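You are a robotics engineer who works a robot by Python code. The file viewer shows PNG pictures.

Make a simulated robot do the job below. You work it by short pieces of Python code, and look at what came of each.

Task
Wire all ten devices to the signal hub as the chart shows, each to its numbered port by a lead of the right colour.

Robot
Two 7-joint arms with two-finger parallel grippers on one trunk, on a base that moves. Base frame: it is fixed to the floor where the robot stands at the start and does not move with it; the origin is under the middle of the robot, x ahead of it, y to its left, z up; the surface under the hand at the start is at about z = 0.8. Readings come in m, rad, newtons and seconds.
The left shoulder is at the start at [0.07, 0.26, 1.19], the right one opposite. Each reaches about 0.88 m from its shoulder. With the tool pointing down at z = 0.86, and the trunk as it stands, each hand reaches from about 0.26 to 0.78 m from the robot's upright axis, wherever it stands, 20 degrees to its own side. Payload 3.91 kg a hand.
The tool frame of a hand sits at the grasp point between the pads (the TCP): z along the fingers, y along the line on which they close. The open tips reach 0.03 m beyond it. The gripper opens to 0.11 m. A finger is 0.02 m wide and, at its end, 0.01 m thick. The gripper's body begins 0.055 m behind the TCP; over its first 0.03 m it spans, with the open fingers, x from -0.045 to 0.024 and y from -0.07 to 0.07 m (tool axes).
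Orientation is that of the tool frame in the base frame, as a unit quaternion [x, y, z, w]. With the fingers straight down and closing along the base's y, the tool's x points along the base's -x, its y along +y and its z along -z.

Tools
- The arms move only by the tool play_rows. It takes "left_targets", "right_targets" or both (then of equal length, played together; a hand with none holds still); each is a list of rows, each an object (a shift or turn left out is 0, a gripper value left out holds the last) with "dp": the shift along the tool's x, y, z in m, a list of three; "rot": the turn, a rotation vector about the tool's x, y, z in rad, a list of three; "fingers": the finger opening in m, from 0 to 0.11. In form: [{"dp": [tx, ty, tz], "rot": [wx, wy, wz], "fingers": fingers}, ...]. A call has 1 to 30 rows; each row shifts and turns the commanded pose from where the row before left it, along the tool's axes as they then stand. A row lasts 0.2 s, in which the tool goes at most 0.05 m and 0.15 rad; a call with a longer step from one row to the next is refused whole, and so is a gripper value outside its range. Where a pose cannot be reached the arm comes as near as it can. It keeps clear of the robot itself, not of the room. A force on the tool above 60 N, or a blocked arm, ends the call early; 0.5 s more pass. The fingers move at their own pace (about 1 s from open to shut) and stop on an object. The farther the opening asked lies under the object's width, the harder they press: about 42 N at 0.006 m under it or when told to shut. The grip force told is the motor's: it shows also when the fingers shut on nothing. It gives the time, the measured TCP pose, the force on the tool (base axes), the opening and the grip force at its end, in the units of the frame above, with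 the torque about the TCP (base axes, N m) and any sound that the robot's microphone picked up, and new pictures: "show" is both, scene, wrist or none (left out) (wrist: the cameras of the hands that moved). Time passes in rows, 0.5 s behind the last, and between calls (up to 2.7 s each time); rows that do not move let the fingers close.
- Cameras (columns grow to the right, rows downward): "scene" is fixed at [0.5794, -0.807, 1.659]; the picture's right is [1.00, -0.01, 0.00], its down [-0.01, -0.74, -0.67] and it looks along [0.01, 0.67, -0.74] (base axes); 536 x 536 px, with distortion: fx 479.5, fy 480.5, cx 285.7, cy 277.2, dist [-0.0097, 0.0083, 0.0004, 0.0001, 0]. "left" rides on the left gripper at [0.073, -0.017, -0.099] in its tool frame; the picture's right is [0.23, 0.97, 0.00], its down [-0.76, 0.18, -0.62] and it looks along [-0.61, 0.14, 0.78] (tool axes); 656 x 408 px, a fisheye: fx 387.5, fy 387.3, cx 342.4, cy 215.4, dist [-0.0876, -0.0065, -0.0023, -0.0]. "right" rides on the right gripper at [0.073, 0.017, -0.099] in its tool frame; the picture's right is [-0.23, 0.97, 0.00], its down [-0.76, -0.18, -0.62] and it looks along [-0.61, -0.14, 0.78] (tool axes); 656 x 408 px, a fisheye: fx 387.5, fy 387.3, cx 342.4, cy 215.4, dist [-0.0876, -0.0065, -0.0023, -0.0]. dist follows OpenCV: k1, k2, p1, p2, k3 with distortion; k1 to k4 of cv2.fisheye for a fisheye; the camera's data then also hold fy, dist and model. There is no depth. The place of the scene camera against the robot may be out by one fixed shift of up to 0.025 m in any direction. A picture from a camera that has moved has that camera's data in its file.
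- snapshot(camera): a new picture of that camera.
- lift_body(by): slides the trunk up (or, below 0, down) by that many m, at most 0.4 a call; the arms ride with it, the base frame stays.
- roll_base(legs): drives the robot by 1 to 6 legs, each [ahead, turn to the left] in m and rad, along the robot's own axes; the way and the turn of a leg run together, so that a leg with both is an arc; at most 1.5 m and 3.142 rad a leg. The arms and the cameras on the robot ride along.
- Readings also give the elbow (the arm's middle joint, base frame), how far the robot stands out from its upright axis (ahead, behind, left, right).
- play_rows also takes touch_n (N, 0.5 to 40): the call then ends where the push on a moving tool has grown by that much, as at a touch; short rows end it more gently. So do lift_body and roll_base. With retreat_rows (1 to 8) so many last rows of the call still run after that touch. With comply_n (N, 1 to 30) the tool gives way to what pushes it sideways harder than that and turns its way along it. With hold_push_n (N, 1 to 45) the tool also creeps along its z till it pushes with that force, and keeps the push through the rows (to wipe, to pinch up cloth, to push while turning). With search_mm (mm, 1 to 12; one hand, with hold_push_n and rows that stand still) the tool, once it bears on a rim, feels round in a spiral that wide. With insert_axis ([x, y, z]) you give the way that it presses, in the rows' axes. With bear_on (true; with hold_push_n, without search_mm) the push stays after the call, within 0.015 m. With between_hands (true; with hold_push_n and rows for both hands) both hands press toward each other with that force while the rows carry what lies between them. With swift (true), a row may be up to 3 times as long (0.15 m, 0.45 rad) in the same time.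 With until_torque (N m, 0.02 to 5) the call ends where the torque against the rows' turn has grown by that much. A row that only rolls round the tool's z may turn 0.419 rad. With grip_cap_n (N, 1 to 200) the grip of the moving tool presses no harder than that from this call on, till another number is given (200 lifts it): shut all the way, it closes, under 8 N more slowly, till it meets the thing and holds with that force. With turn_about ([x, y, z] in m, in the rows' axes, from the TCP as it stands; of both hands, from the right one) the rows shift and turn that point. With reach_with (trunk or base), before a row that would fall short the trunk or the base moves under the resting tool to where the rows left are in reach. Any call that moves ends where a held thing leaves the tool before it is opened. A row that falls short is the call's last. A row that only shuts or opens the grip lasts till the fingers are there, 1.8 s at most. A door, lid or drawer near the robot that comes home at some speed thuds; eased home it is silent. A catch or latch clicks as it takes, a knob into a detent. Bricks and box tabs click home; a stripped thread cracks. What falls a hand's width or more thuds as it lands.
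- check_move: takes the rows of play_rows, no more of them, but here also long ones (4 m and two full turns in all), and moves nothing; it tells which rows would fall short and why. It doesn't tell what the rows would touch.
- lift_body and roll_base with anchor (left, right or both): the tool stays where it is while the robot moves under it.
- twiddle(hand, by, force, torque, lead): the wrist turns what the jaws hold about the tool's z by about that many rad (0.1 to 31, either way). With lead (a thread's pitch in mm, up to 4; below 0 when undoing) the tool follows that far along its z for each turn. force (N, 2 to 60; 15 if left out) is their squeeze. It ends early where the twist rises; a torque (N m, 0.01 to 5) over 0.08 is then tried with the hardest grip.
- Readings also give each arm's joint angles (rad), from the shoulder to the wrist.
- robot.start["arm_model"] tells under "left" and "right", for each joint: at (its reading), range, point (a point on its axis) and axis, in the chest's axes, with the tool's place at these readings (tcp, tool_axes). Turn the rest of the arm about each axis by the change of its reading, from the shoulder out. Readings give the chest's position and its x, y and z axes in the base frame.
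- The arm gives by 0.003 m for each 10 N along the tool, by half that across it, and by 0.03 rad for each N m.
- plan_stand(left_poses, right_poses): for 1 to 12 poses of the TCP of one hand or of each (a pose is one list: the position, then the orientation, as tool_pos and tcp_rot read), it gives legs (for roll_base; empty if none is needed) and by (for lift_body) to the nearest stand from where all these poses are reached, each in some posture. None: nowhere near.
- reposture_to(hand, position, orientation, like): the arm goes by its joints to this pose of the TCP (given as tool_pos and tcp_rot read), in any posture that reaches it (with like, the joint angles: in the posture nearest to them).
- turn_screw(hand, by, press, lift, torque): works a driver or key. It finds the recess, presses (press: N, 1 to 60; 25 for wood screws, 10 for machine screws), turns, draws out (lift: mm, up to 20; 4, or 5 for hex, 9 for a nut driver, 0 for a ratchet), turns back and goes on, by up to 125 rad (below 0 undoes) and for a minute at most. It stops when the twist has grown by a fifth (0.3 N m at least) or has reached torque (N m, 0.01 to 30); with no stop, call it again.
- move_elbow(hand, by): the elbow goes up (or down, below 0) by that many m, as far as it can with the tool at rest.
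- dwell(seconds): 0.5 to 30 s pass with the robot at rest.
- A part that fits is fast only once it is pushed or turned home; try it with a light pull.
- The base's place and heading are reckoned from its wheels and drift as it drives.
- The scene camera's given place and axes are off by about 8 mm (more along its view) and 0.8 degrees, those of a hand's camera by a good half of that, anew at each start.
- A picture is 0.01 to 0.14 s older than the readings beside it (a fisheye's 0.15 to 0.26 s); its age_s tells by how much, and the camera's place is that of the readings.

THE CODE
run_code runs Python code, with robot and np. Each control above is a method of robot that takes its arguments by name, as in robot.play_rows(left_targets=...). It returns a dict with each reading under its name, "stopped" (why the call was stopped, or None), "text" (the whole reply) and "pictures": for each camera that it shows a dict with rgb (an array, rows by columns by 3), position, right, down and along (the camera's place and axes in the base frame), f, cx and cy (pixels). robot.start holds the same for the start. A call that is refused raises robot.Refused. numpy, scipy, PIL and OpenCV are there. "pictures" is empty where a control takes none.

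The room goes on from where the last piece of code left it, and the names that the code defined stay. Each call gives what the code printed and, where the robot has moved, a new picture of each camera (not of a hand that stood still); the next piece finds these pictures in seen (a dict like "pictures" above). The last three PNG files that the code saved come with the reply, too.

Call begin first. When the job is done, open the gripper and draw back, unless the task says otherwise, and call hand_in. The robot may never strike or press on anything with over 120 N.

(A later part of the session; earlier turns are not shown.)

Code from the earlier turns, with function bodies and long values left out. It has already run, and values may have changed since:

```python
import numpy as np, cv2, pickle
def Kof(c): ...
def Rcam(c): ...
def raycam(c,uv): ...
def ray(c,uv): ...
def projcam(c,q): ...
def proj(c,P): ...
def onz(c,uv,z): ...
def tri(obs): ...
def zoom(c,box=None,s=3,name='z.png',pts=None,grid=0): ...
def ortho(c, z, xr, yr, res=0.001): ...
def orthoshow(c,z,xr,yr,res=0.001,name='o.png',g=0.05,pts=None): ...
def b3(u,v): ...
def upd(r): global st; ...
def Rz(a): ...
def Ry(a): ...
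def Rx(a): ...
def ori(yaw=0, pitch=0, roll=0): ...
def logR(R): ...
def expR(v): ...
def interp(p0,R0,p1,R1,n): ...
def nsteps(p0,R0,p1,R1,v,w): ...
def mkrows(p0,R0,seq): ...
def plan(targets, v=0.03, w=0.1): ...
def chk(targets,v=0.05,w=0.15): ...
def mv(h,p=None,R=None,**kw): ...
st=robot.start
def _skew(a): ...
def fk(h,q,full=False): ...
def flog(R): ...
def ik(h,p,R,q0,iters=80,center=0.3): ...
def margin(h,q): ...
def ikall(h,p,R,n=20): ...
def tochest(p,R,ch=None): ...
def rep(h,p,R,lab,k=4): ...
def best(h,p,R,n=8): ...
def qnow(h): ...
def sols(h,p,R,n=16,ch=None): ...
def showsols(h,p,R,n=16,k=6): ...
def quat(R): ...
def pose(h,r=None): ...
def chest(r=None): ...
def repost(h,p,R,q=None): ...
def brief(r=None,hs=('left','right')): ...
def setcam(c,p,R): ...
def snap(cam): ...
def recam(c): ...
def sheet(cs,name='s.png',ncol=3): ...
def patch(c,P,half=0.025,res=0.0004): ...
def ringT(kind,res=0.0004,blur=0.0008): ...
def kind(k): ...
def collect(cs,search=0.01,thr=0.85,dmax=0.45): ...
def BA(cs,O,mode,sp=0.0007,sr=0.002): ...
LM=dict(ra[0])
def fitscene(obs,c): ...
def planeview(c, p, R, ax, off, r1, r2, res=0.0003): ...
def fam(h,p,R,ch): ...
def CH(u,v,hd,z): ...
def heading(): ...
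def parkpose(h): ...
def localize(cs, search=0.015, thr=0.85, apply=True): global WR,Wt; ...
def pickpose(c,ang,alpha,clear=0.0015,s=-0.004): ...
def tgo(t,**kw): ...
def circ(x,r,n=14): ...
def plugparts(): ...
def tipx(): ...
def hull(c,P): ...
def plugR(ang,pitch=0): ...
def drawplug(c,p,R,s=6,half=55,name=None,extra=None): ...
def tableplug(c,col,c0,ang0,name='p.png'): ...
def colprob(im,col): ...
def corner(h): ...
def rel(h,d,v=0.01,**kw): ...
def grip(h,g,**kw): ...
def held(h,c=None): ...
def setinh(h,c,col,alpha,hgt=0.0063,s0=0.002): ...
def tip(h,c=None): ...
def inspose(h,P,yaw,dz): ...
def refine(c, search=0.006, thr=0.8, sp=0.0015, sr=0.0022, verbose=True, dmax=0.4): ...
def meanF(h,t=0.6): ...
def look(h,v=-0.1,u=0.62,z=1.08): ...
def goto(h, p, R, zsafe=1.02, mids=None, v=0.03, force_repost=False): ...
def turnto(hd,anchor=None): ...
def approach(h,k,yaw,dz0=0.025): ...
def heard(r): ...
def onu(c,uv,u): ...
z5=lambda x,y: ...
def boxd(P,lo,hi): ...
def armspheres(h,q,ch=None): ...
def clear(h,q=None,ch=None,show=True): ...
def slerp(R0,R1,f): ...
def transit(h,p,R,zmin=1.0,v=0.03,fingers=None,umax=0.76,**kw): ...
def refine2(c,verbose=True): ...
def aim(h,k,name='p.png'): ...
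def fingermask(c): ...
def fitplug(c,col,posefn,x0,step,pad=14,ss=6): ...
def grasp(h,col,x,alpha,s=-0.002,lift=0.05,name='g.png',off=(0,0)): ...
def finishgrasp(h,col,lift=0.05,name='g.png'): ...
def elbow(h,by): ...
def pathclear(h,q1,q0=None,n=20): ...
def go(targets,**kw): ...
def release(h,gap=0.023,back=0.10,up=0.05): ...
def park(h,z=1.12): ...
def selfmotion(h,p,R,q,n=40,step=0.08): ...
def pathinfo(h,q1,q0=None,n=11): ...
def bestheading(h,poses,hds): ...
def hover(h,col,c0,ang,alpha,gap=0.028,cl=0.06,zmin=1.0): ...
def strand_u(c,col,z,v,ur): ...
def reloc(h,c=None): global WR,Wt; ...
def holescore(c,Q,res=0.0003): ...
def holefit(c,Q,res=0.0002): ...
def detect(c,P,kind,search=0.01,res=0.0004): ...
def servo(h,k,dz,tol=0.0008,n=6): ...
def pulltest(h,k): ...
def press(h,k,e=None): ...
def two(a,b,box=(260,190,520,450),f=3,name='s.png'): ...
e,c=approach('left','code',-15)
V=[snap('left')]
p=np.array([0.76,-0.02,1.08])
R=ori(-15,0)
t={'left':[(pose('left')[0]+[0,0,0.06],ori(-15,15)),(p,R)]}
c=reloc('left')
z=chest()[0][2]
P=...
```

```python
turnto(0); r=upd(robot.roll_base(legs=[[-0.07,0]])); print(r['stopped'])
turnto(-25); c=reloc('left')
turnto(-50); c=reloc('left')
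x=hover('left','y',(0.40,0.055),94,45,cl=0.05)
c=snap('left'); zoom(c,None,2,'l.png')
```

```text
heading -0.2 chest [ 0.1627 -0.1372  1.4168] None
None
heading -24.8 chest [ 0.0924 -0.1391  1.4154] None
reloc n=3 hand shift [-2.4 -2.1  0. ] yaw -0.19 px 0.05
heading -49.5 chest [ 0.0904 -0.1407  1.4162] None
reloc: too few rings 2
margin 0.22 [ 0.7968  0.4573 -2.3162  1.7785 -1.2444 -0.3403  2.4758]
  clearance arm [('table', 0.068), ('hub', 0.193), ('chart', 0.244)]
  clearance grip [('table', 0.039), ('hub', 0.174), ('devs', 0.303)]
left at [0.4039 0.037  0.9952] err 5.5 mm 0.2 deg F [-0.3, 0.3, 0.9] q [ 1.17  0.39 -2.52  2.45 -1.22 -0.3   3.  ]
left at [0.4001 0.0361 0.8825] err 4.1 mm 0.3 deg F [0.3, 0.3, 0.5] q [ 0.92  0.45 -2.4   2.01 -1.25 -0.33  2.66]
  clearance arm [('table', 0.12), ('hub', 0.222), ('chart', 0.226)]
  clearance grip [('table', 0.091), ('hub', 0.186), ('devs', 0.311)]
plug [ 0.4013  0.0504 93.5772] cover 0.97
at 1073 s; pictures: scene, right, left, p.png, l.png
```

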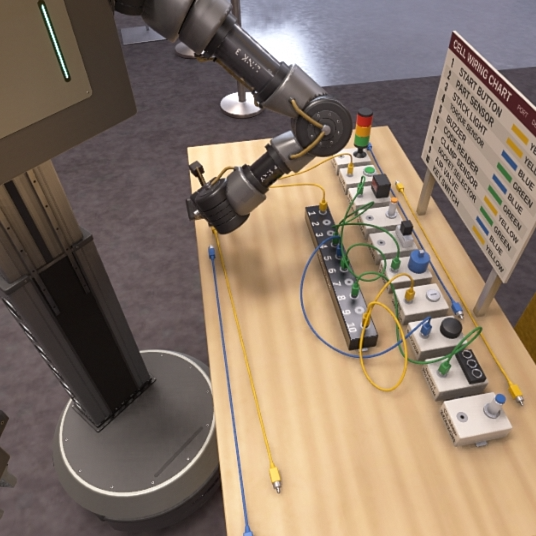

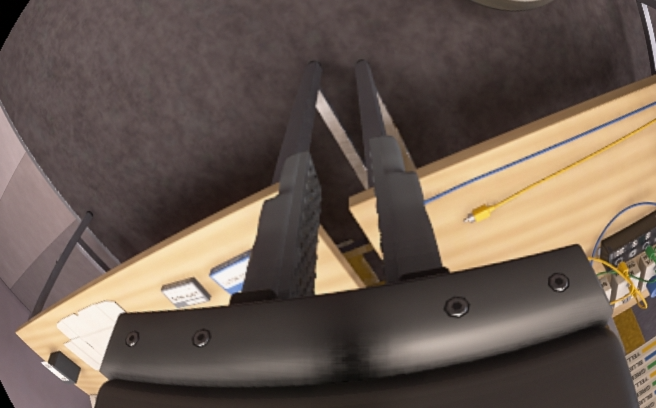

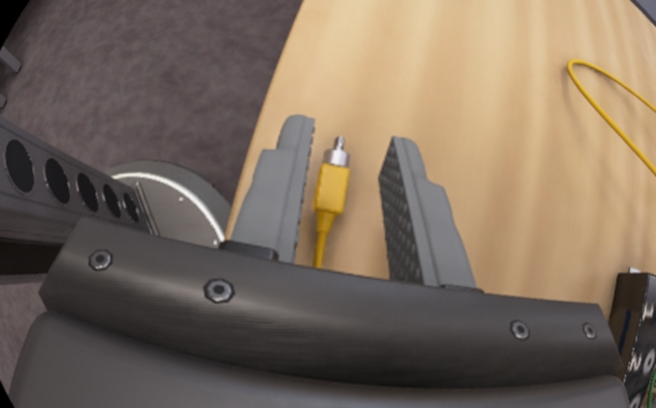

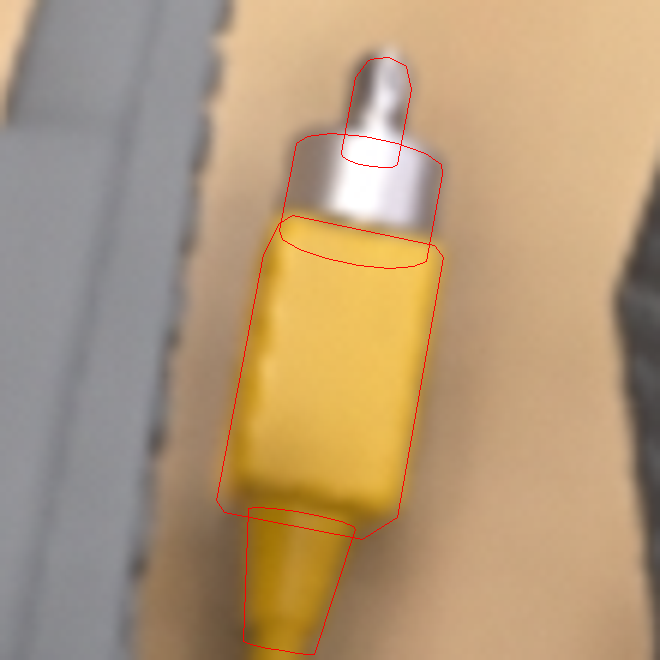

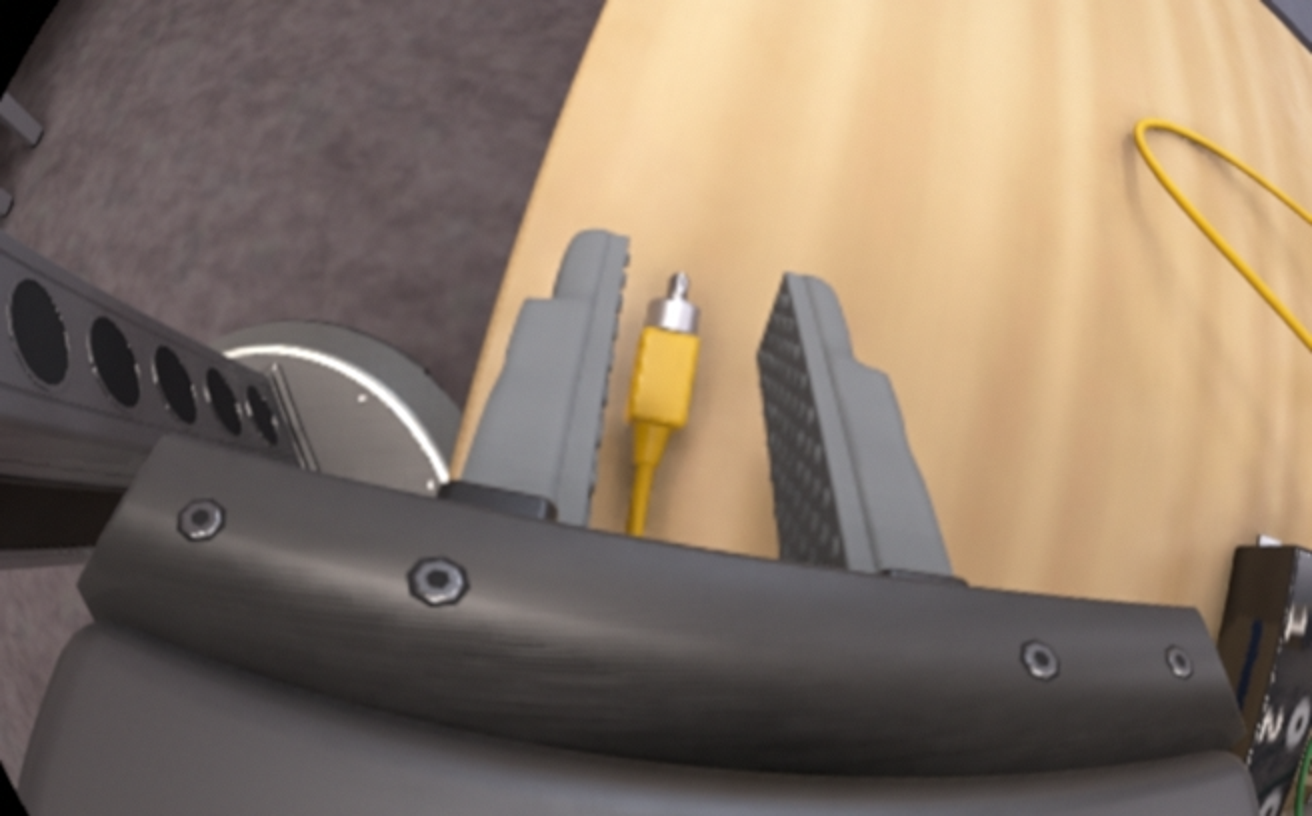

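```python
grasp('left','y',x,45,lift=0.04)
for t in [{'left':[((0.47,0.03,0.93),ori(-85,-22)),((0.55,0.0,0.98),ori(-68,5))]},
          {'left':[((0.47,0.03,0.93),ori(-85,-22))]}]:
    print(chk(t))
```

```text
plug [ 0.3999  0.0489 93.5599] cover 0.99
plug [ 0.4011  0.0513 93.5605] cover 0.99
touch True corner height -1.4 mm F [-1.0, 0.0, 0.4]
left p [0.4013 0.0347 0.8295] F [-0.5 -0.   0.3] T [-0.02, 0.01, 0.0] gap 0.0135 42.1 q [ 0.82  0.44 -2.35  1.78 -1.23 -0.33  2.48]
in hand: s=1.6 mm cover 0.99
left p [0.4012 0.0344 0.869 ] F [ 0.2 -0.4 -0.1] T [-0.02, -0.01, -0.01] gap 0.0135 42.5 q [ 0.87  0.47 -2.33  1.95 -1.3  -0.34  2.61]
every row is in reach
every row is in reach
at 1082 s; pictures: scene, left, g.png
```

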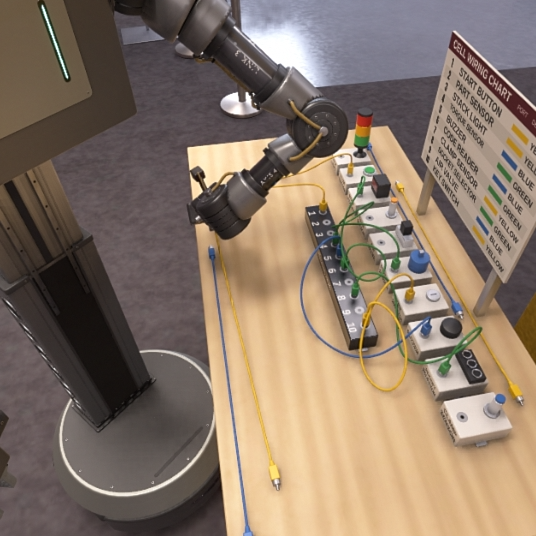

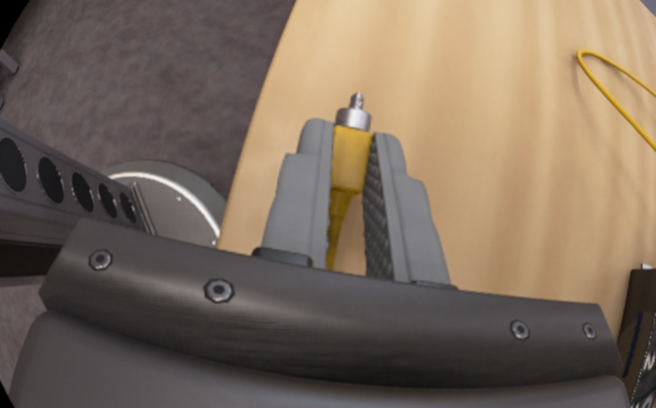

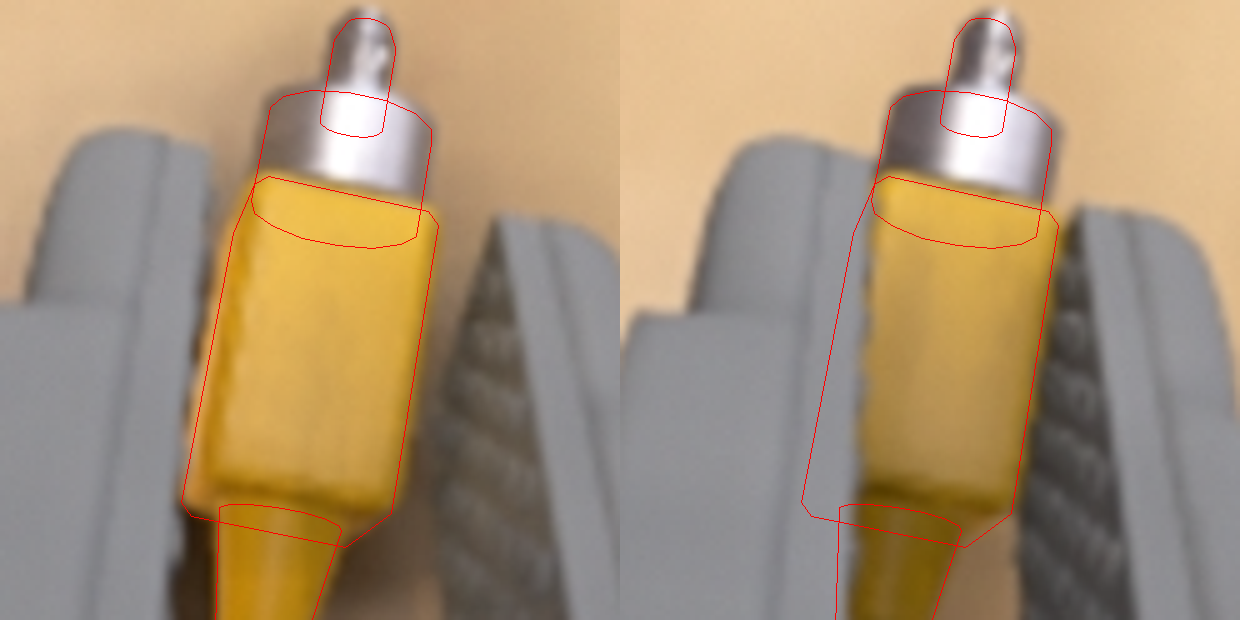

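```python
tgo({'left':[((0.47,0.03,0.93),ori(-85,-22)),((0.55,0.0,0.98),ori(-68,5))]},v=0.02,touch_n=4); S1=snap('scene')
turnto(-27,'left'); brief(hs=('left',))
p,R=inspose('left',LM[2]+[-0.02,0,0],-20,0.085)
t={'left':[(p,R)]}; print(chk(t), fam('left',p,R,chest()))
tgo(t,v=0.02,touch_n=3); clear('left')
c=reloc('left'); zoom(c['rgb'][::-1,::-1],None,2,'l.png')
```

```text
left at [ 0.5495 -0.0016  0.9809] err 1.9 mm 0.4 deg F [-0.5, 0.2, -0.4] q [ 1.03  1.53 -2.02  2.36 -0.65 -0.67  1.72]
heading -27.1 chest [ 0.0905 -0.14    1.4135] None
left p [ 0.5521 -0.0035  0.98  ] F [-0.1  0.1 -0.2] T [-0.01, 0.01, -0.05] gap 0.0135 42.1 q [ 1.26  1.   -1.91  2.2  -1.08 -0.51  1.95]
every row is in reach (0.3908966534960414, array([ 0.9057,  1.0785, -2.0866,  2.1224,  0.671 , -1.063 ,  1.3294]))
left at [ 0.6372 -0.0102  0.9707] err 0.6 mm 0.2 deg F [0.0, -0.9, -0.8] q [ 0.71  1.11 -1.81  2.13  0.58 -1.05  1.27]
  clearance arm [('hub', 0.182), ('table', 0.21), ('devs', 0.252)]
  clearance grip [('hub', 0.157), ('table', 0.164), ('devs', 0.222)]
reloc n=4 hand shift [1.2 1.4 0. ] yaw -0.13 px 0.05
at 1099 s; pictures: scene, right, left, l.png
```

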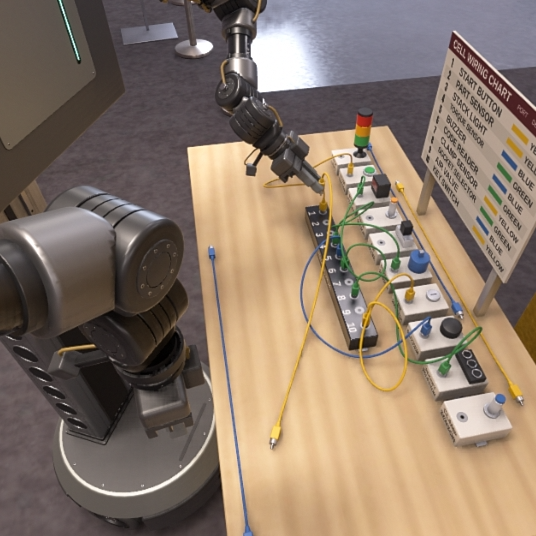

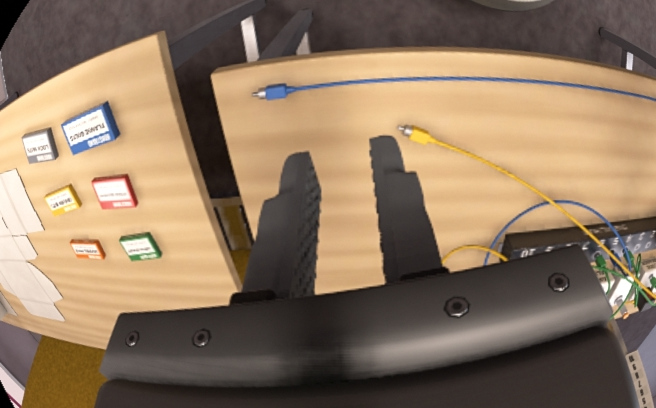

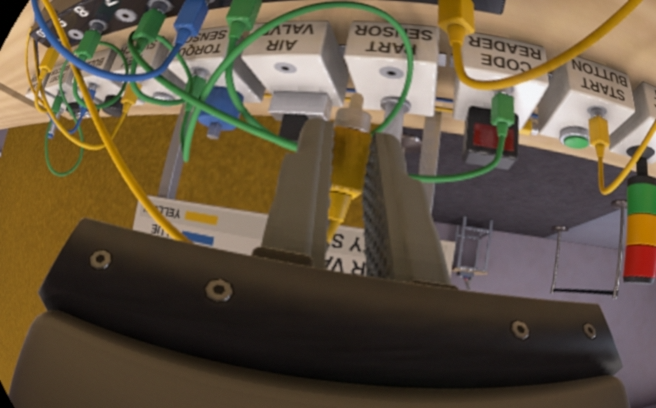

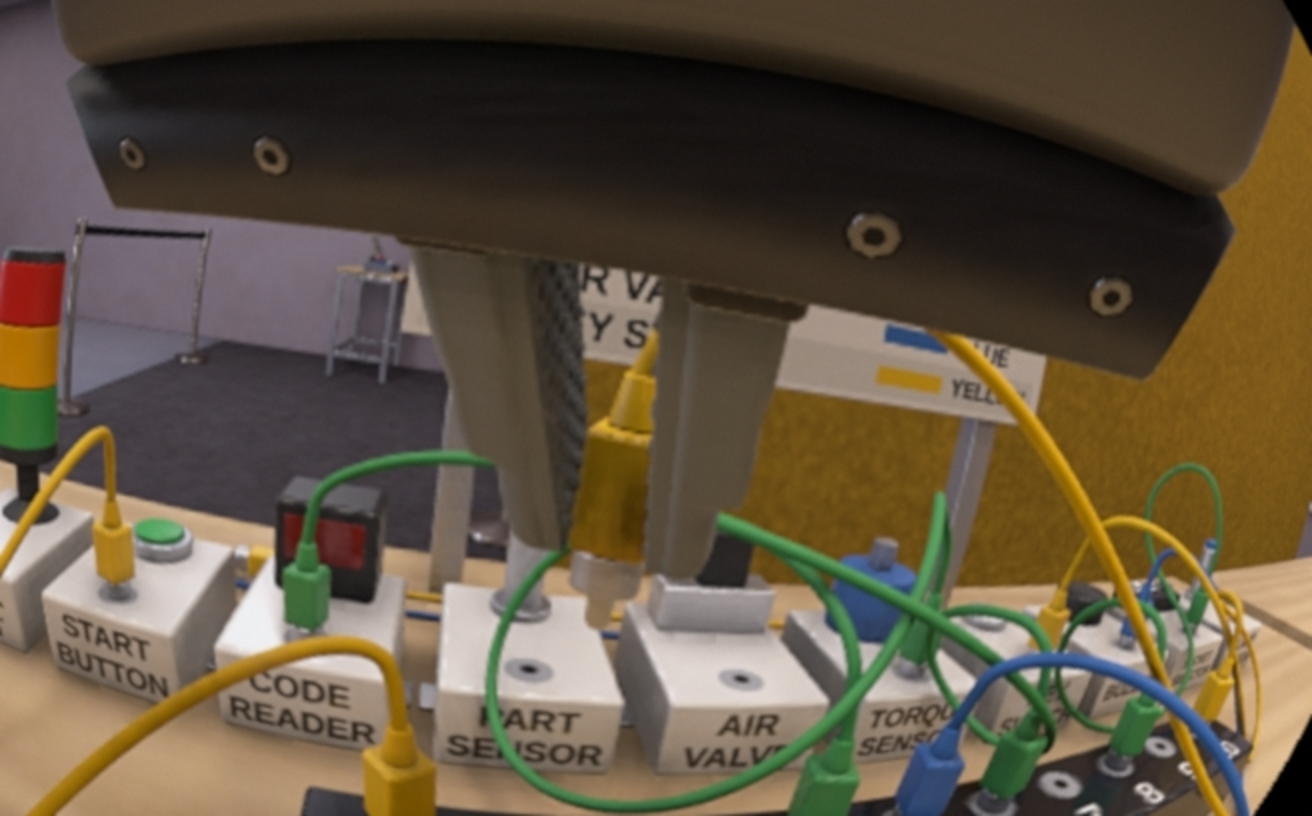

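```python
p,R=inspose('left',LM[2],-12,0.04)
tgo({'left':[(p,R)]},v=0.012,touch_n=3); c=reloc('left')
e,c=approach('left',2,-12)
zoom(c['rgb'][::-1,::-1],None,2,'l.png')
```

```text
left at [ 0.6593 -0.0099  0.9263] err 4.0 mm 0.2 deg F [0.7, -1.4, -1.0] q [ 0.65  1.   -1.76  1.95  0.56 -1.1   1.4 ]
reloc n=5 hand shift [-1.3 -1.5  0. ] yaw -0.24 px 0.10
left at [ 0.6565 -0.0154  0.9074] err 4.0 mm 0.6 deg F [0.2, -0.4, 0.0] q [ 0.65  0.96 -1.8   1.89  0.62 -1.08  1.39]
  socket-tip [ -0.9   1.8 -23.1] rings [2, 3, 'air', 7, 9] corr [1.1 0.6 1.2] px 0.17 tilt 0.3
  socket-tip [  2.1   0.1 -11. ] rings [2, 3, 7] corr [ 0.4 -0.1 -0.5] px 0.09 tilt 0.5
  socket-tip [ 0.8 -0.7 -6.6] rings [2, 3, 7] corr [0.9 0.4 0.8] px 0.10 tilt 0.5
  socket-tip [ 0.7 -0.7 -6.8] rings [2, 3, 7] corr [0.9 0.5 0.9] px 0.09 tilt 0.5
  socket-tip [-0.6 -0.5 -6.6] rings [2, 3, 7] corr [0.8 1.  0.5] px 0.10 tilt 0.5
at 1106 s; pictures: scene, left, p.png, l.png
```

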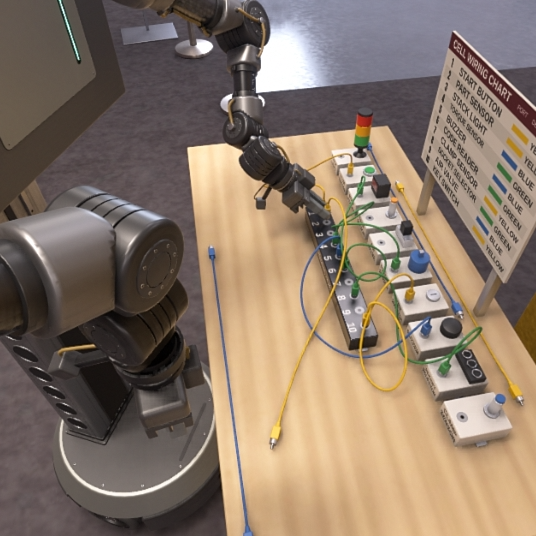

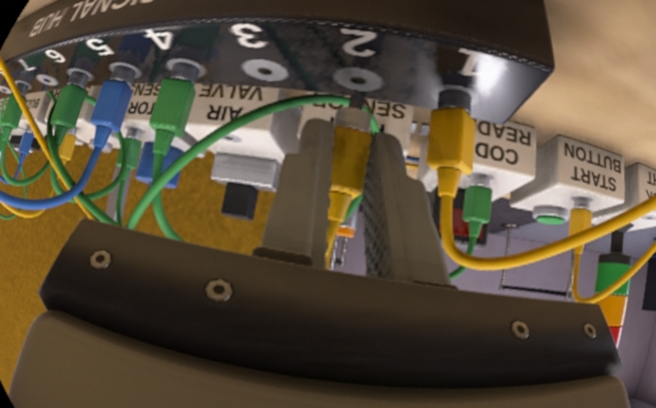

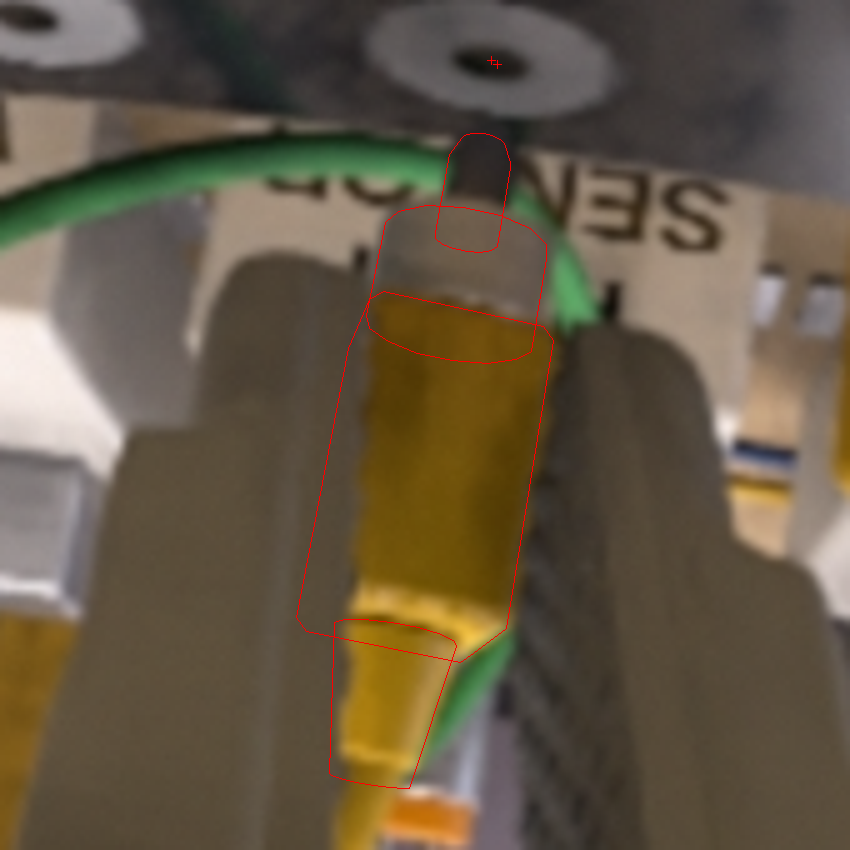

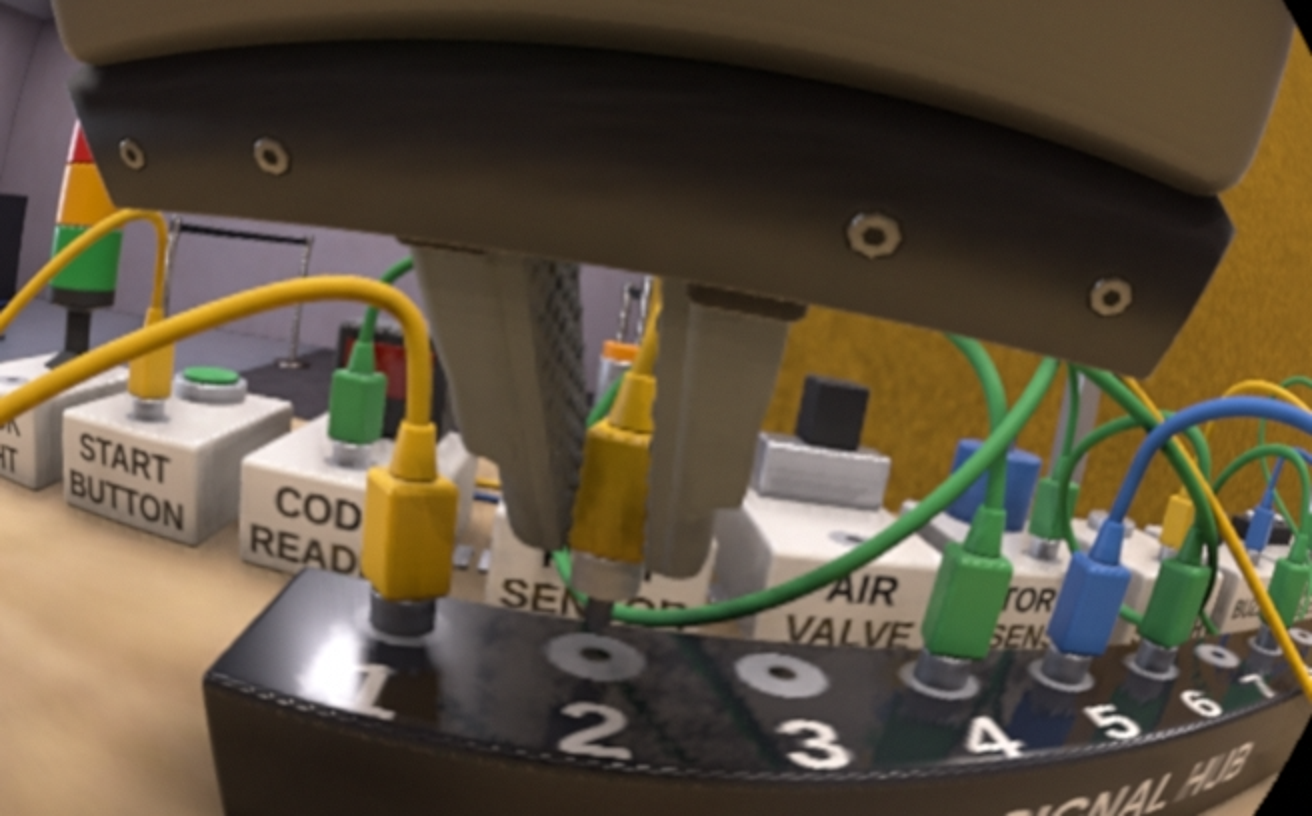

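```python
press('left',2,e); release('left',gap=0.021)
```

```text
joint margin 0.68
  socket-tip [-1.2  0.5  3.6] rings [3, 7] corr [ 1.7  1.1 -0.4] px 0.04 tilt 0.4
touch F [ 0.8  1.  -3.3] []
  socket-tip [-1.1  0.4  9.3] rings [3, 7] corr [0.7 0.8 0.5] px 0.04 tilt 1.1
push F [-2.3  2.7 14.5] ['heard: snap'] None
pull F [-0.4 -0.2 -3. ] rise -0.4 mm []
  socket-tip [-1.4  0.5  9.5] rings [3, 7] corr [1.8 0.9 1.2] px 0.04 tilt 0.1
left p [ 0.6555 -0.0143  0.8761] F [-0.4 -0.1 -0.7] T [0.03, 0.0, -0.01] gap 0.0207 0.0 q [ 0.6   0.92 -1.78  1.78  0.6  -1.01  1.43]
left at [ 0.6046 -0.0033  0.9633] err 35.8 mm 8.4 deg F [-0.6, 1.0, 1.0] q [ 0.68  1.09 -1.75  2.2   0.39 -1.26  1.51]
FELL SHORT: ["left hand out of reach, approached as far as the arm can: row 6 (row 6: the arm can't take that pose from this posture; short by 0.01 m and 0.035 rad)"]
left p [ 0.6046 -0.0033  0.9633] F [-0.4  1.1  1. ] T [0.04, -0.01, -0.01] gap 0.0207 0.1 q [ 0.68  1.09 -1.75  2.2   0.39 -1.26  1.51]
  clearance arm [('hub', 0.194), ('table', 0.211), ('devs', 0.273)]
  clearance grip [('hub', 0.169), ('table', 0.172), ('devs', 0.246)]
at 1124 s; pictures: scene, left, p.png, s.png
```

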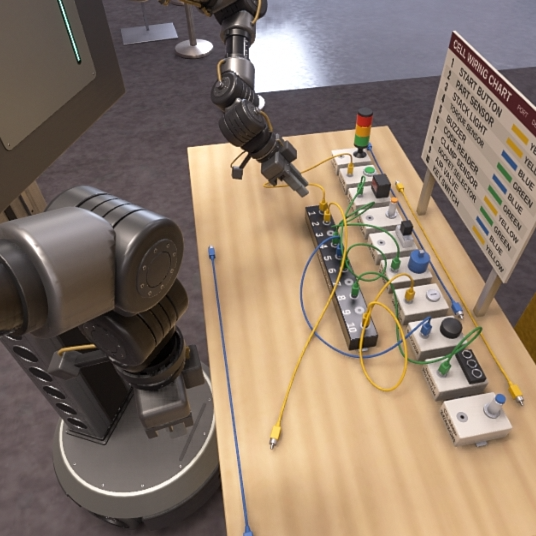

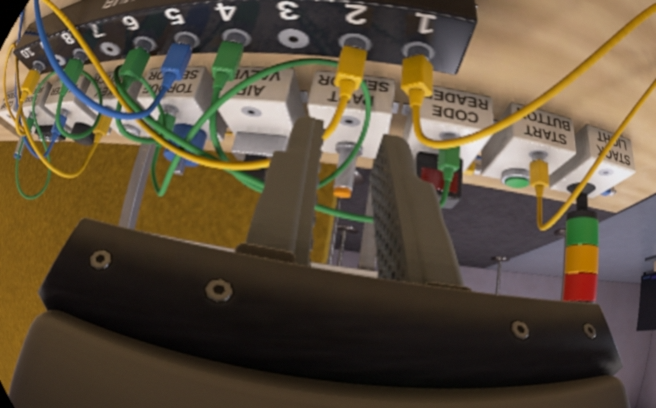

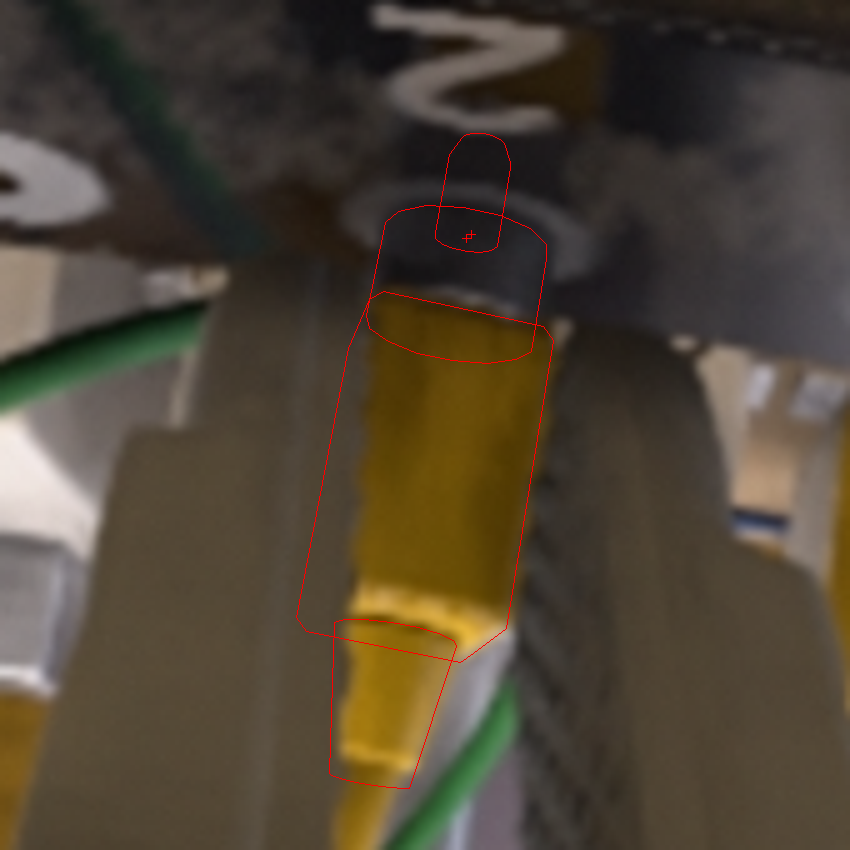

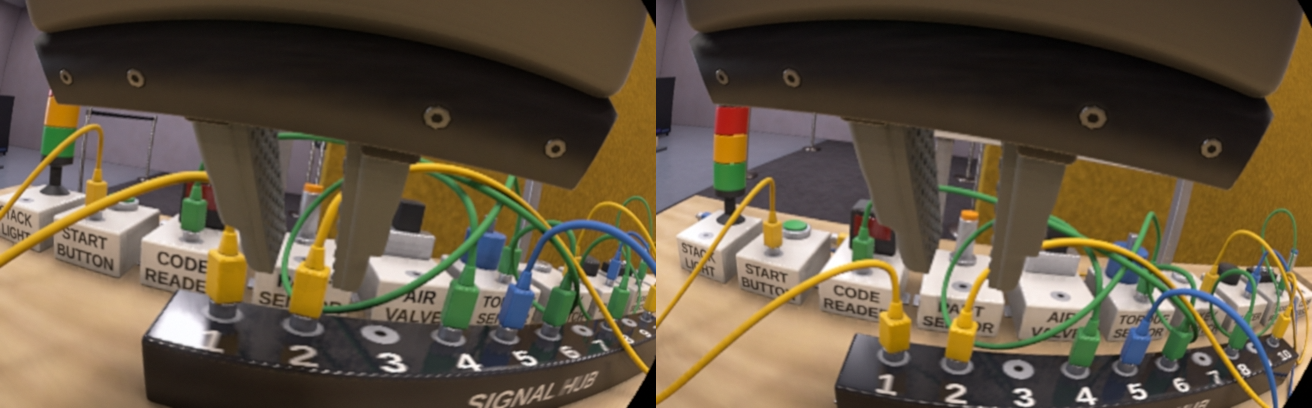

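```python
tgo({'left':[((0.63,-0.0,1.02),ori(-25,25))]},v=0.02,touch_n=3,quiet=True); park('left')
S=snap('scene'); orthoshow(S,0.807,(0.3,1.05),(-0.8,0.5),0.0008,'o.png')
bestheading('right',[pickpose((0.45,-0.53),-112,45),pickpose((0.45,-0.53),-112,45,0.06),inspose('right',LM['part'],15,0),inspose('right',LM['part'],20,0.12)],(20,30,40,50,60))
```

```text
park path clearance [0.2443 0.2207] zmin 1.02
left p [ 0.5991 -0.0636  1.1199] F [0.8 0.3 1.2] T [0.03, -0.02, 0.0] gap 0.0207 0.0 q [ 1.84  0.78 -2.09  2.2  -1.19 -0.04  2.33]
20 [('0.19', 'j2=0.61'), ('0.13', 'j2=0.67'), ('0.64', 'j2=0.24'), ('0.78', 'j2=0.38')]
30 [('0.26', 'j2=0.80'), ('0.18', 'j2=0.88'), ('0.88', 'j2=0.48'), ('0.88', 'j2=0.61')]
40 [('0.39', 'j2=0.96'), ('0.29', 'j2=1.07'), ('0.96', 'j2=0.70'), ('0.74', 'j2=0.84')]
50 [('0.44', 'j2=1.11'), ('0.43', 'j2=1.21'), ('0.92', 'j2=0.91'), ('0.60', 'j2=1.07')]
60 [('0.71', 'j2=1.13'), ('0.51', 'j2=1.25'), ('0.83', 'j2=1.10'), ('0.49', 'j2=1.32')]
at 1129 s; pictures: scene, left, o.png
```

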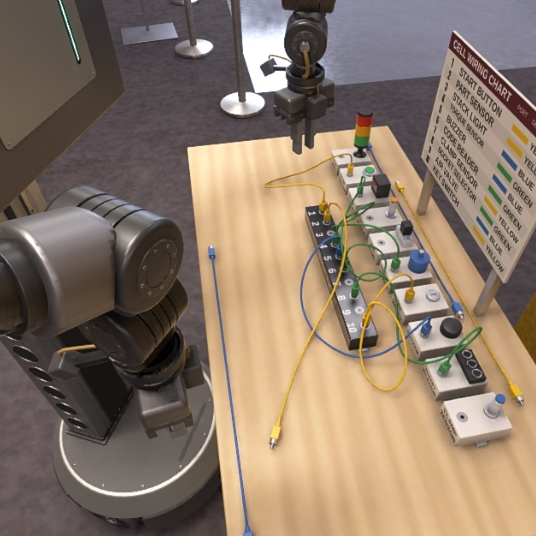

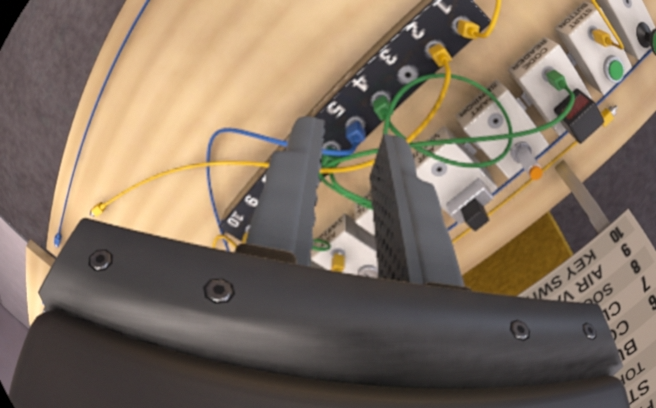

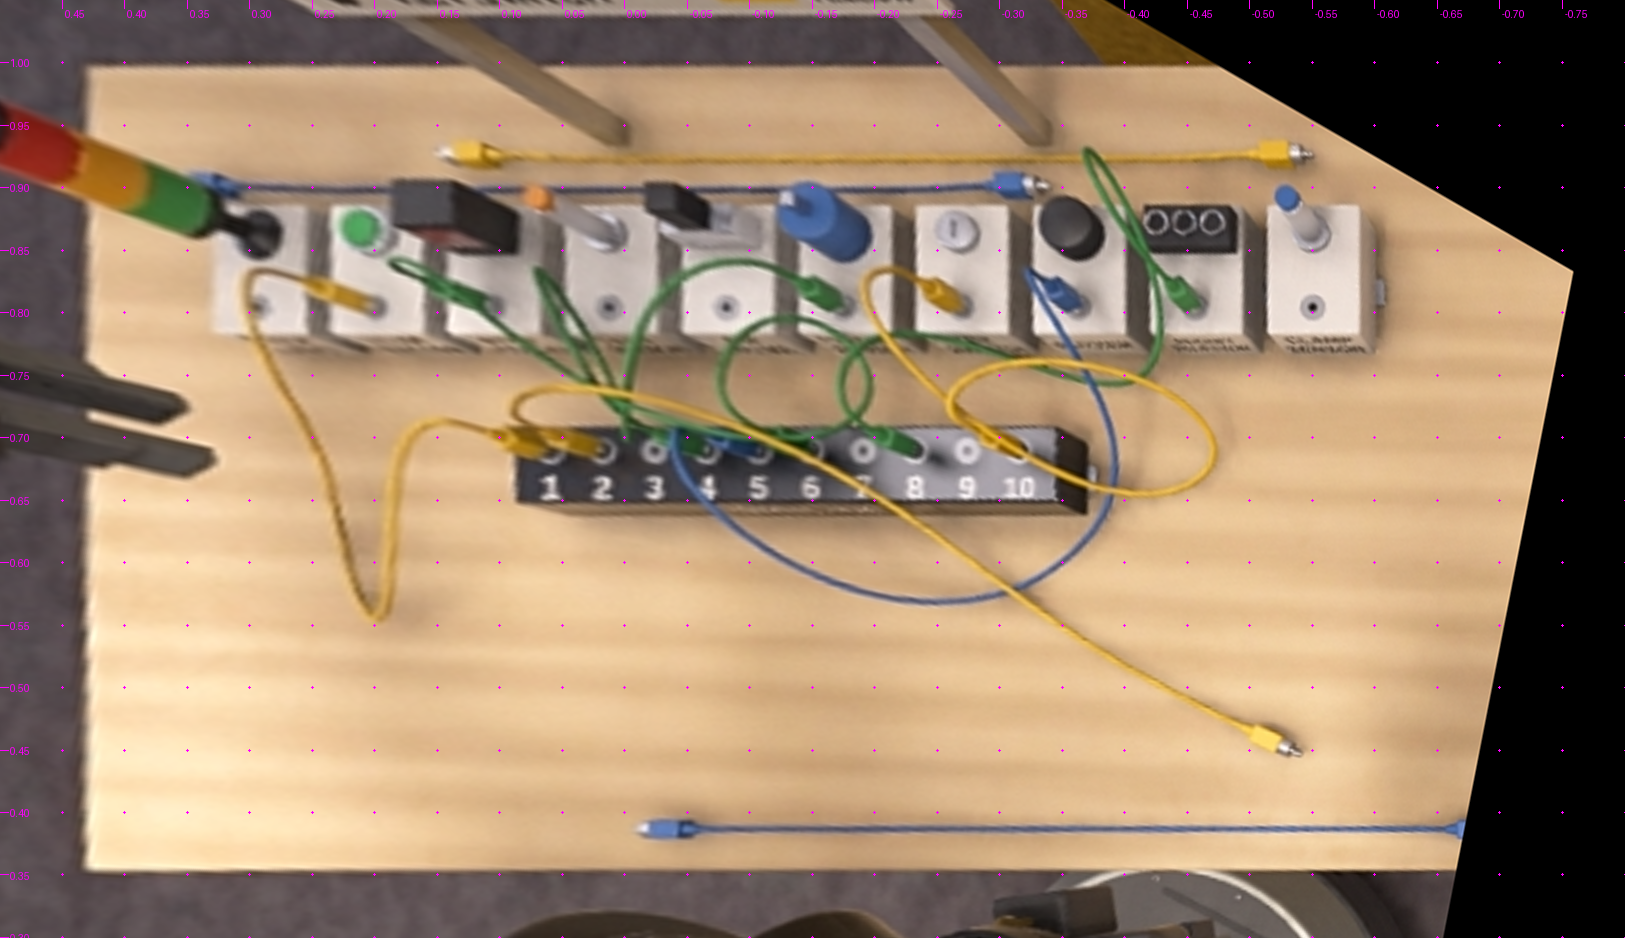

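```python
turnto(42); c=reloc('right')
x=hover('right','y',(0.458,-0.515),-115,45,cl=0.05)
c=snap('right'); zoom(c,None,2,'r.png')
```

```text
heading 41.3 chest [ 0.0886 -0.1356  1.4133] None
reloc n=3 hand shift [-0.7  6.5  0. ] yaw 0.91 px 0.12
margin 0.41 [ 0.7105  0.9767 -2.1593  1.6179 -1.0597 -0.3167  1.9452]
  clearance arm [('table', 0.068), ('hub', 0.11), ('devs', 0.193)]
  clearance grip [('table', 0.039), ('hub', 0.12), ('devs', 0.215)]
right at [ 0.4664 -0.4938  0.8758] err 5.6 mm 0.2 deg F [0.1, -0.3, -0.2] q [ 0.8   1.06 -2.17  1.8  -1.16 -0.35  2.02]
  clearance arm [('table', 0.115), ('hub', 0.146), ('chart', 0.217)]
  clearance grip [('table', 0.086), ('hub', 0.141), ('devs', 0.23)]
plug [   0.4579   -0.5121 -115.0802] cover 0.97
at 1142 s; pictures: scene, right, left, p.png, r.png
```

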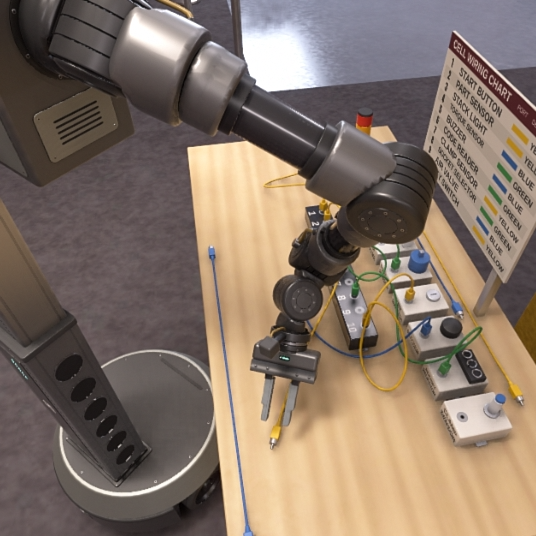

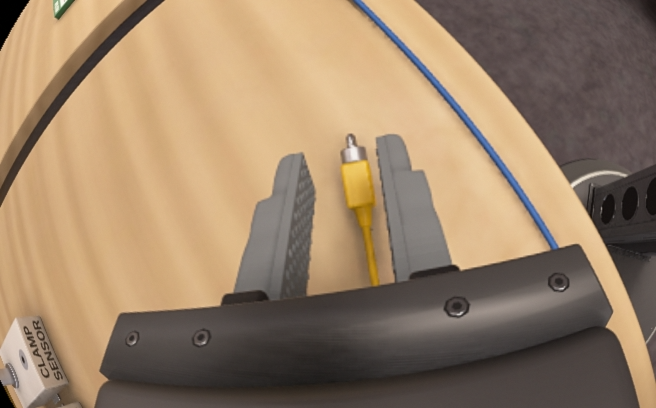

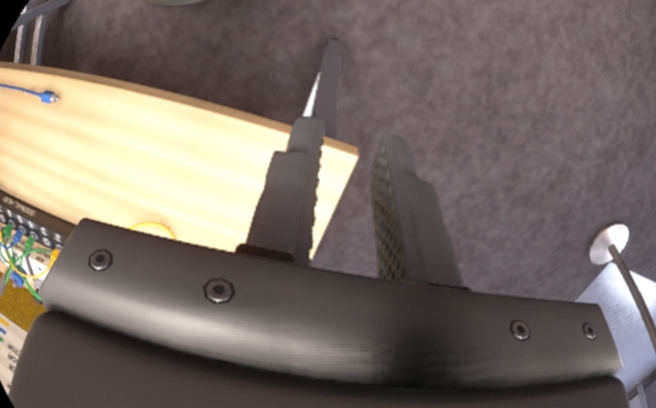

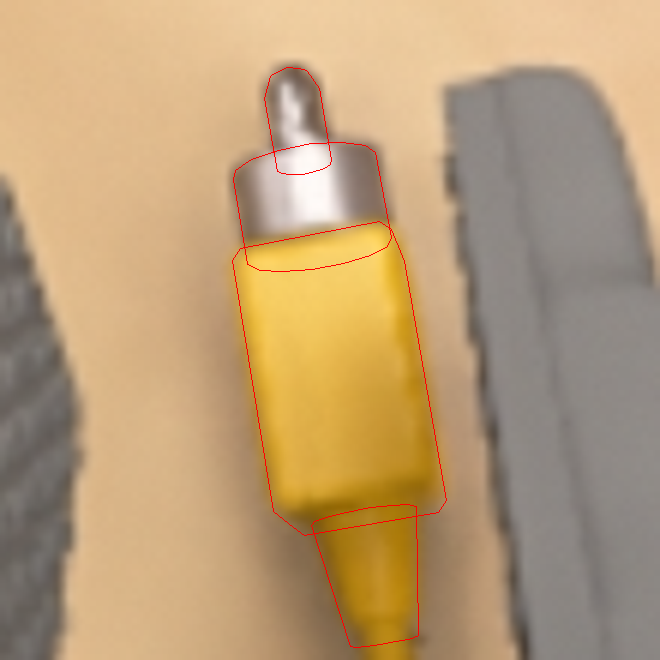

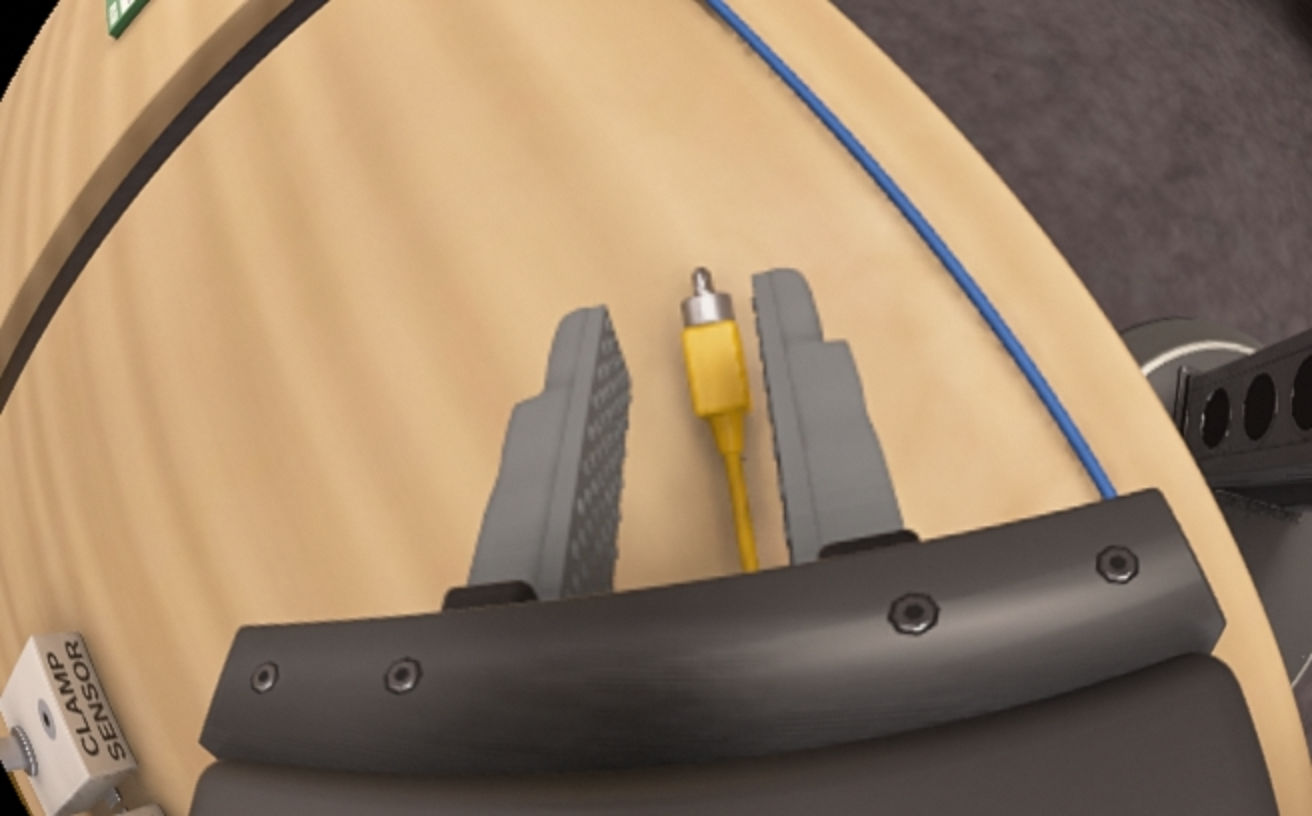

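```python
grasp('right','y',x,45,lift=0.03)
t={'right':[((0.53,-0.42,0.96),ori(68,-22)),((0.60,-0.27,1.08),ori(55,5))]}
print(chk(t))
p,R=inspose('right',LM['part']+[-0.09,0.0,0],35,0.25); print(p,fam('right',p,R,chest()))
t2={'right':t['right']+[(p,R)]}; print(chk(t2))
```

```text
plug [   0.4575   -0.5147 -114.8552] cover 0.99
plug [   0.4576   -0.5148 -114.7063] cover 0.99
touch True corner height 0.2 mm F [-1.5, -1.0, -0.5]
right p [ 0.4636 -0.4987  0.8282] F [-0.6 -0.3 -0.2] T [-0.03, 0.01, 0.0] gap 0.0138 42.1 q [ 0.7   0.98 -2.15  1.62 -1.06 -0.34  1.95]
in hand: s=3.1 mm cover 0.96
right p [ 0.4659 -0.4975  0.8601] F [-0.6  0.7  0.2] T [0.02, -0.01, -0.02] gap 0.0138 42.3 q [ 0.75  1.04 -2.15  1.74 -1.12 -0.37  1.99]
every row is in reach
[ 0.6804 -0.0353  1.1372] (-1, None)
every row is in reach
at 1150 s; pictures: scene, right, g.png
```

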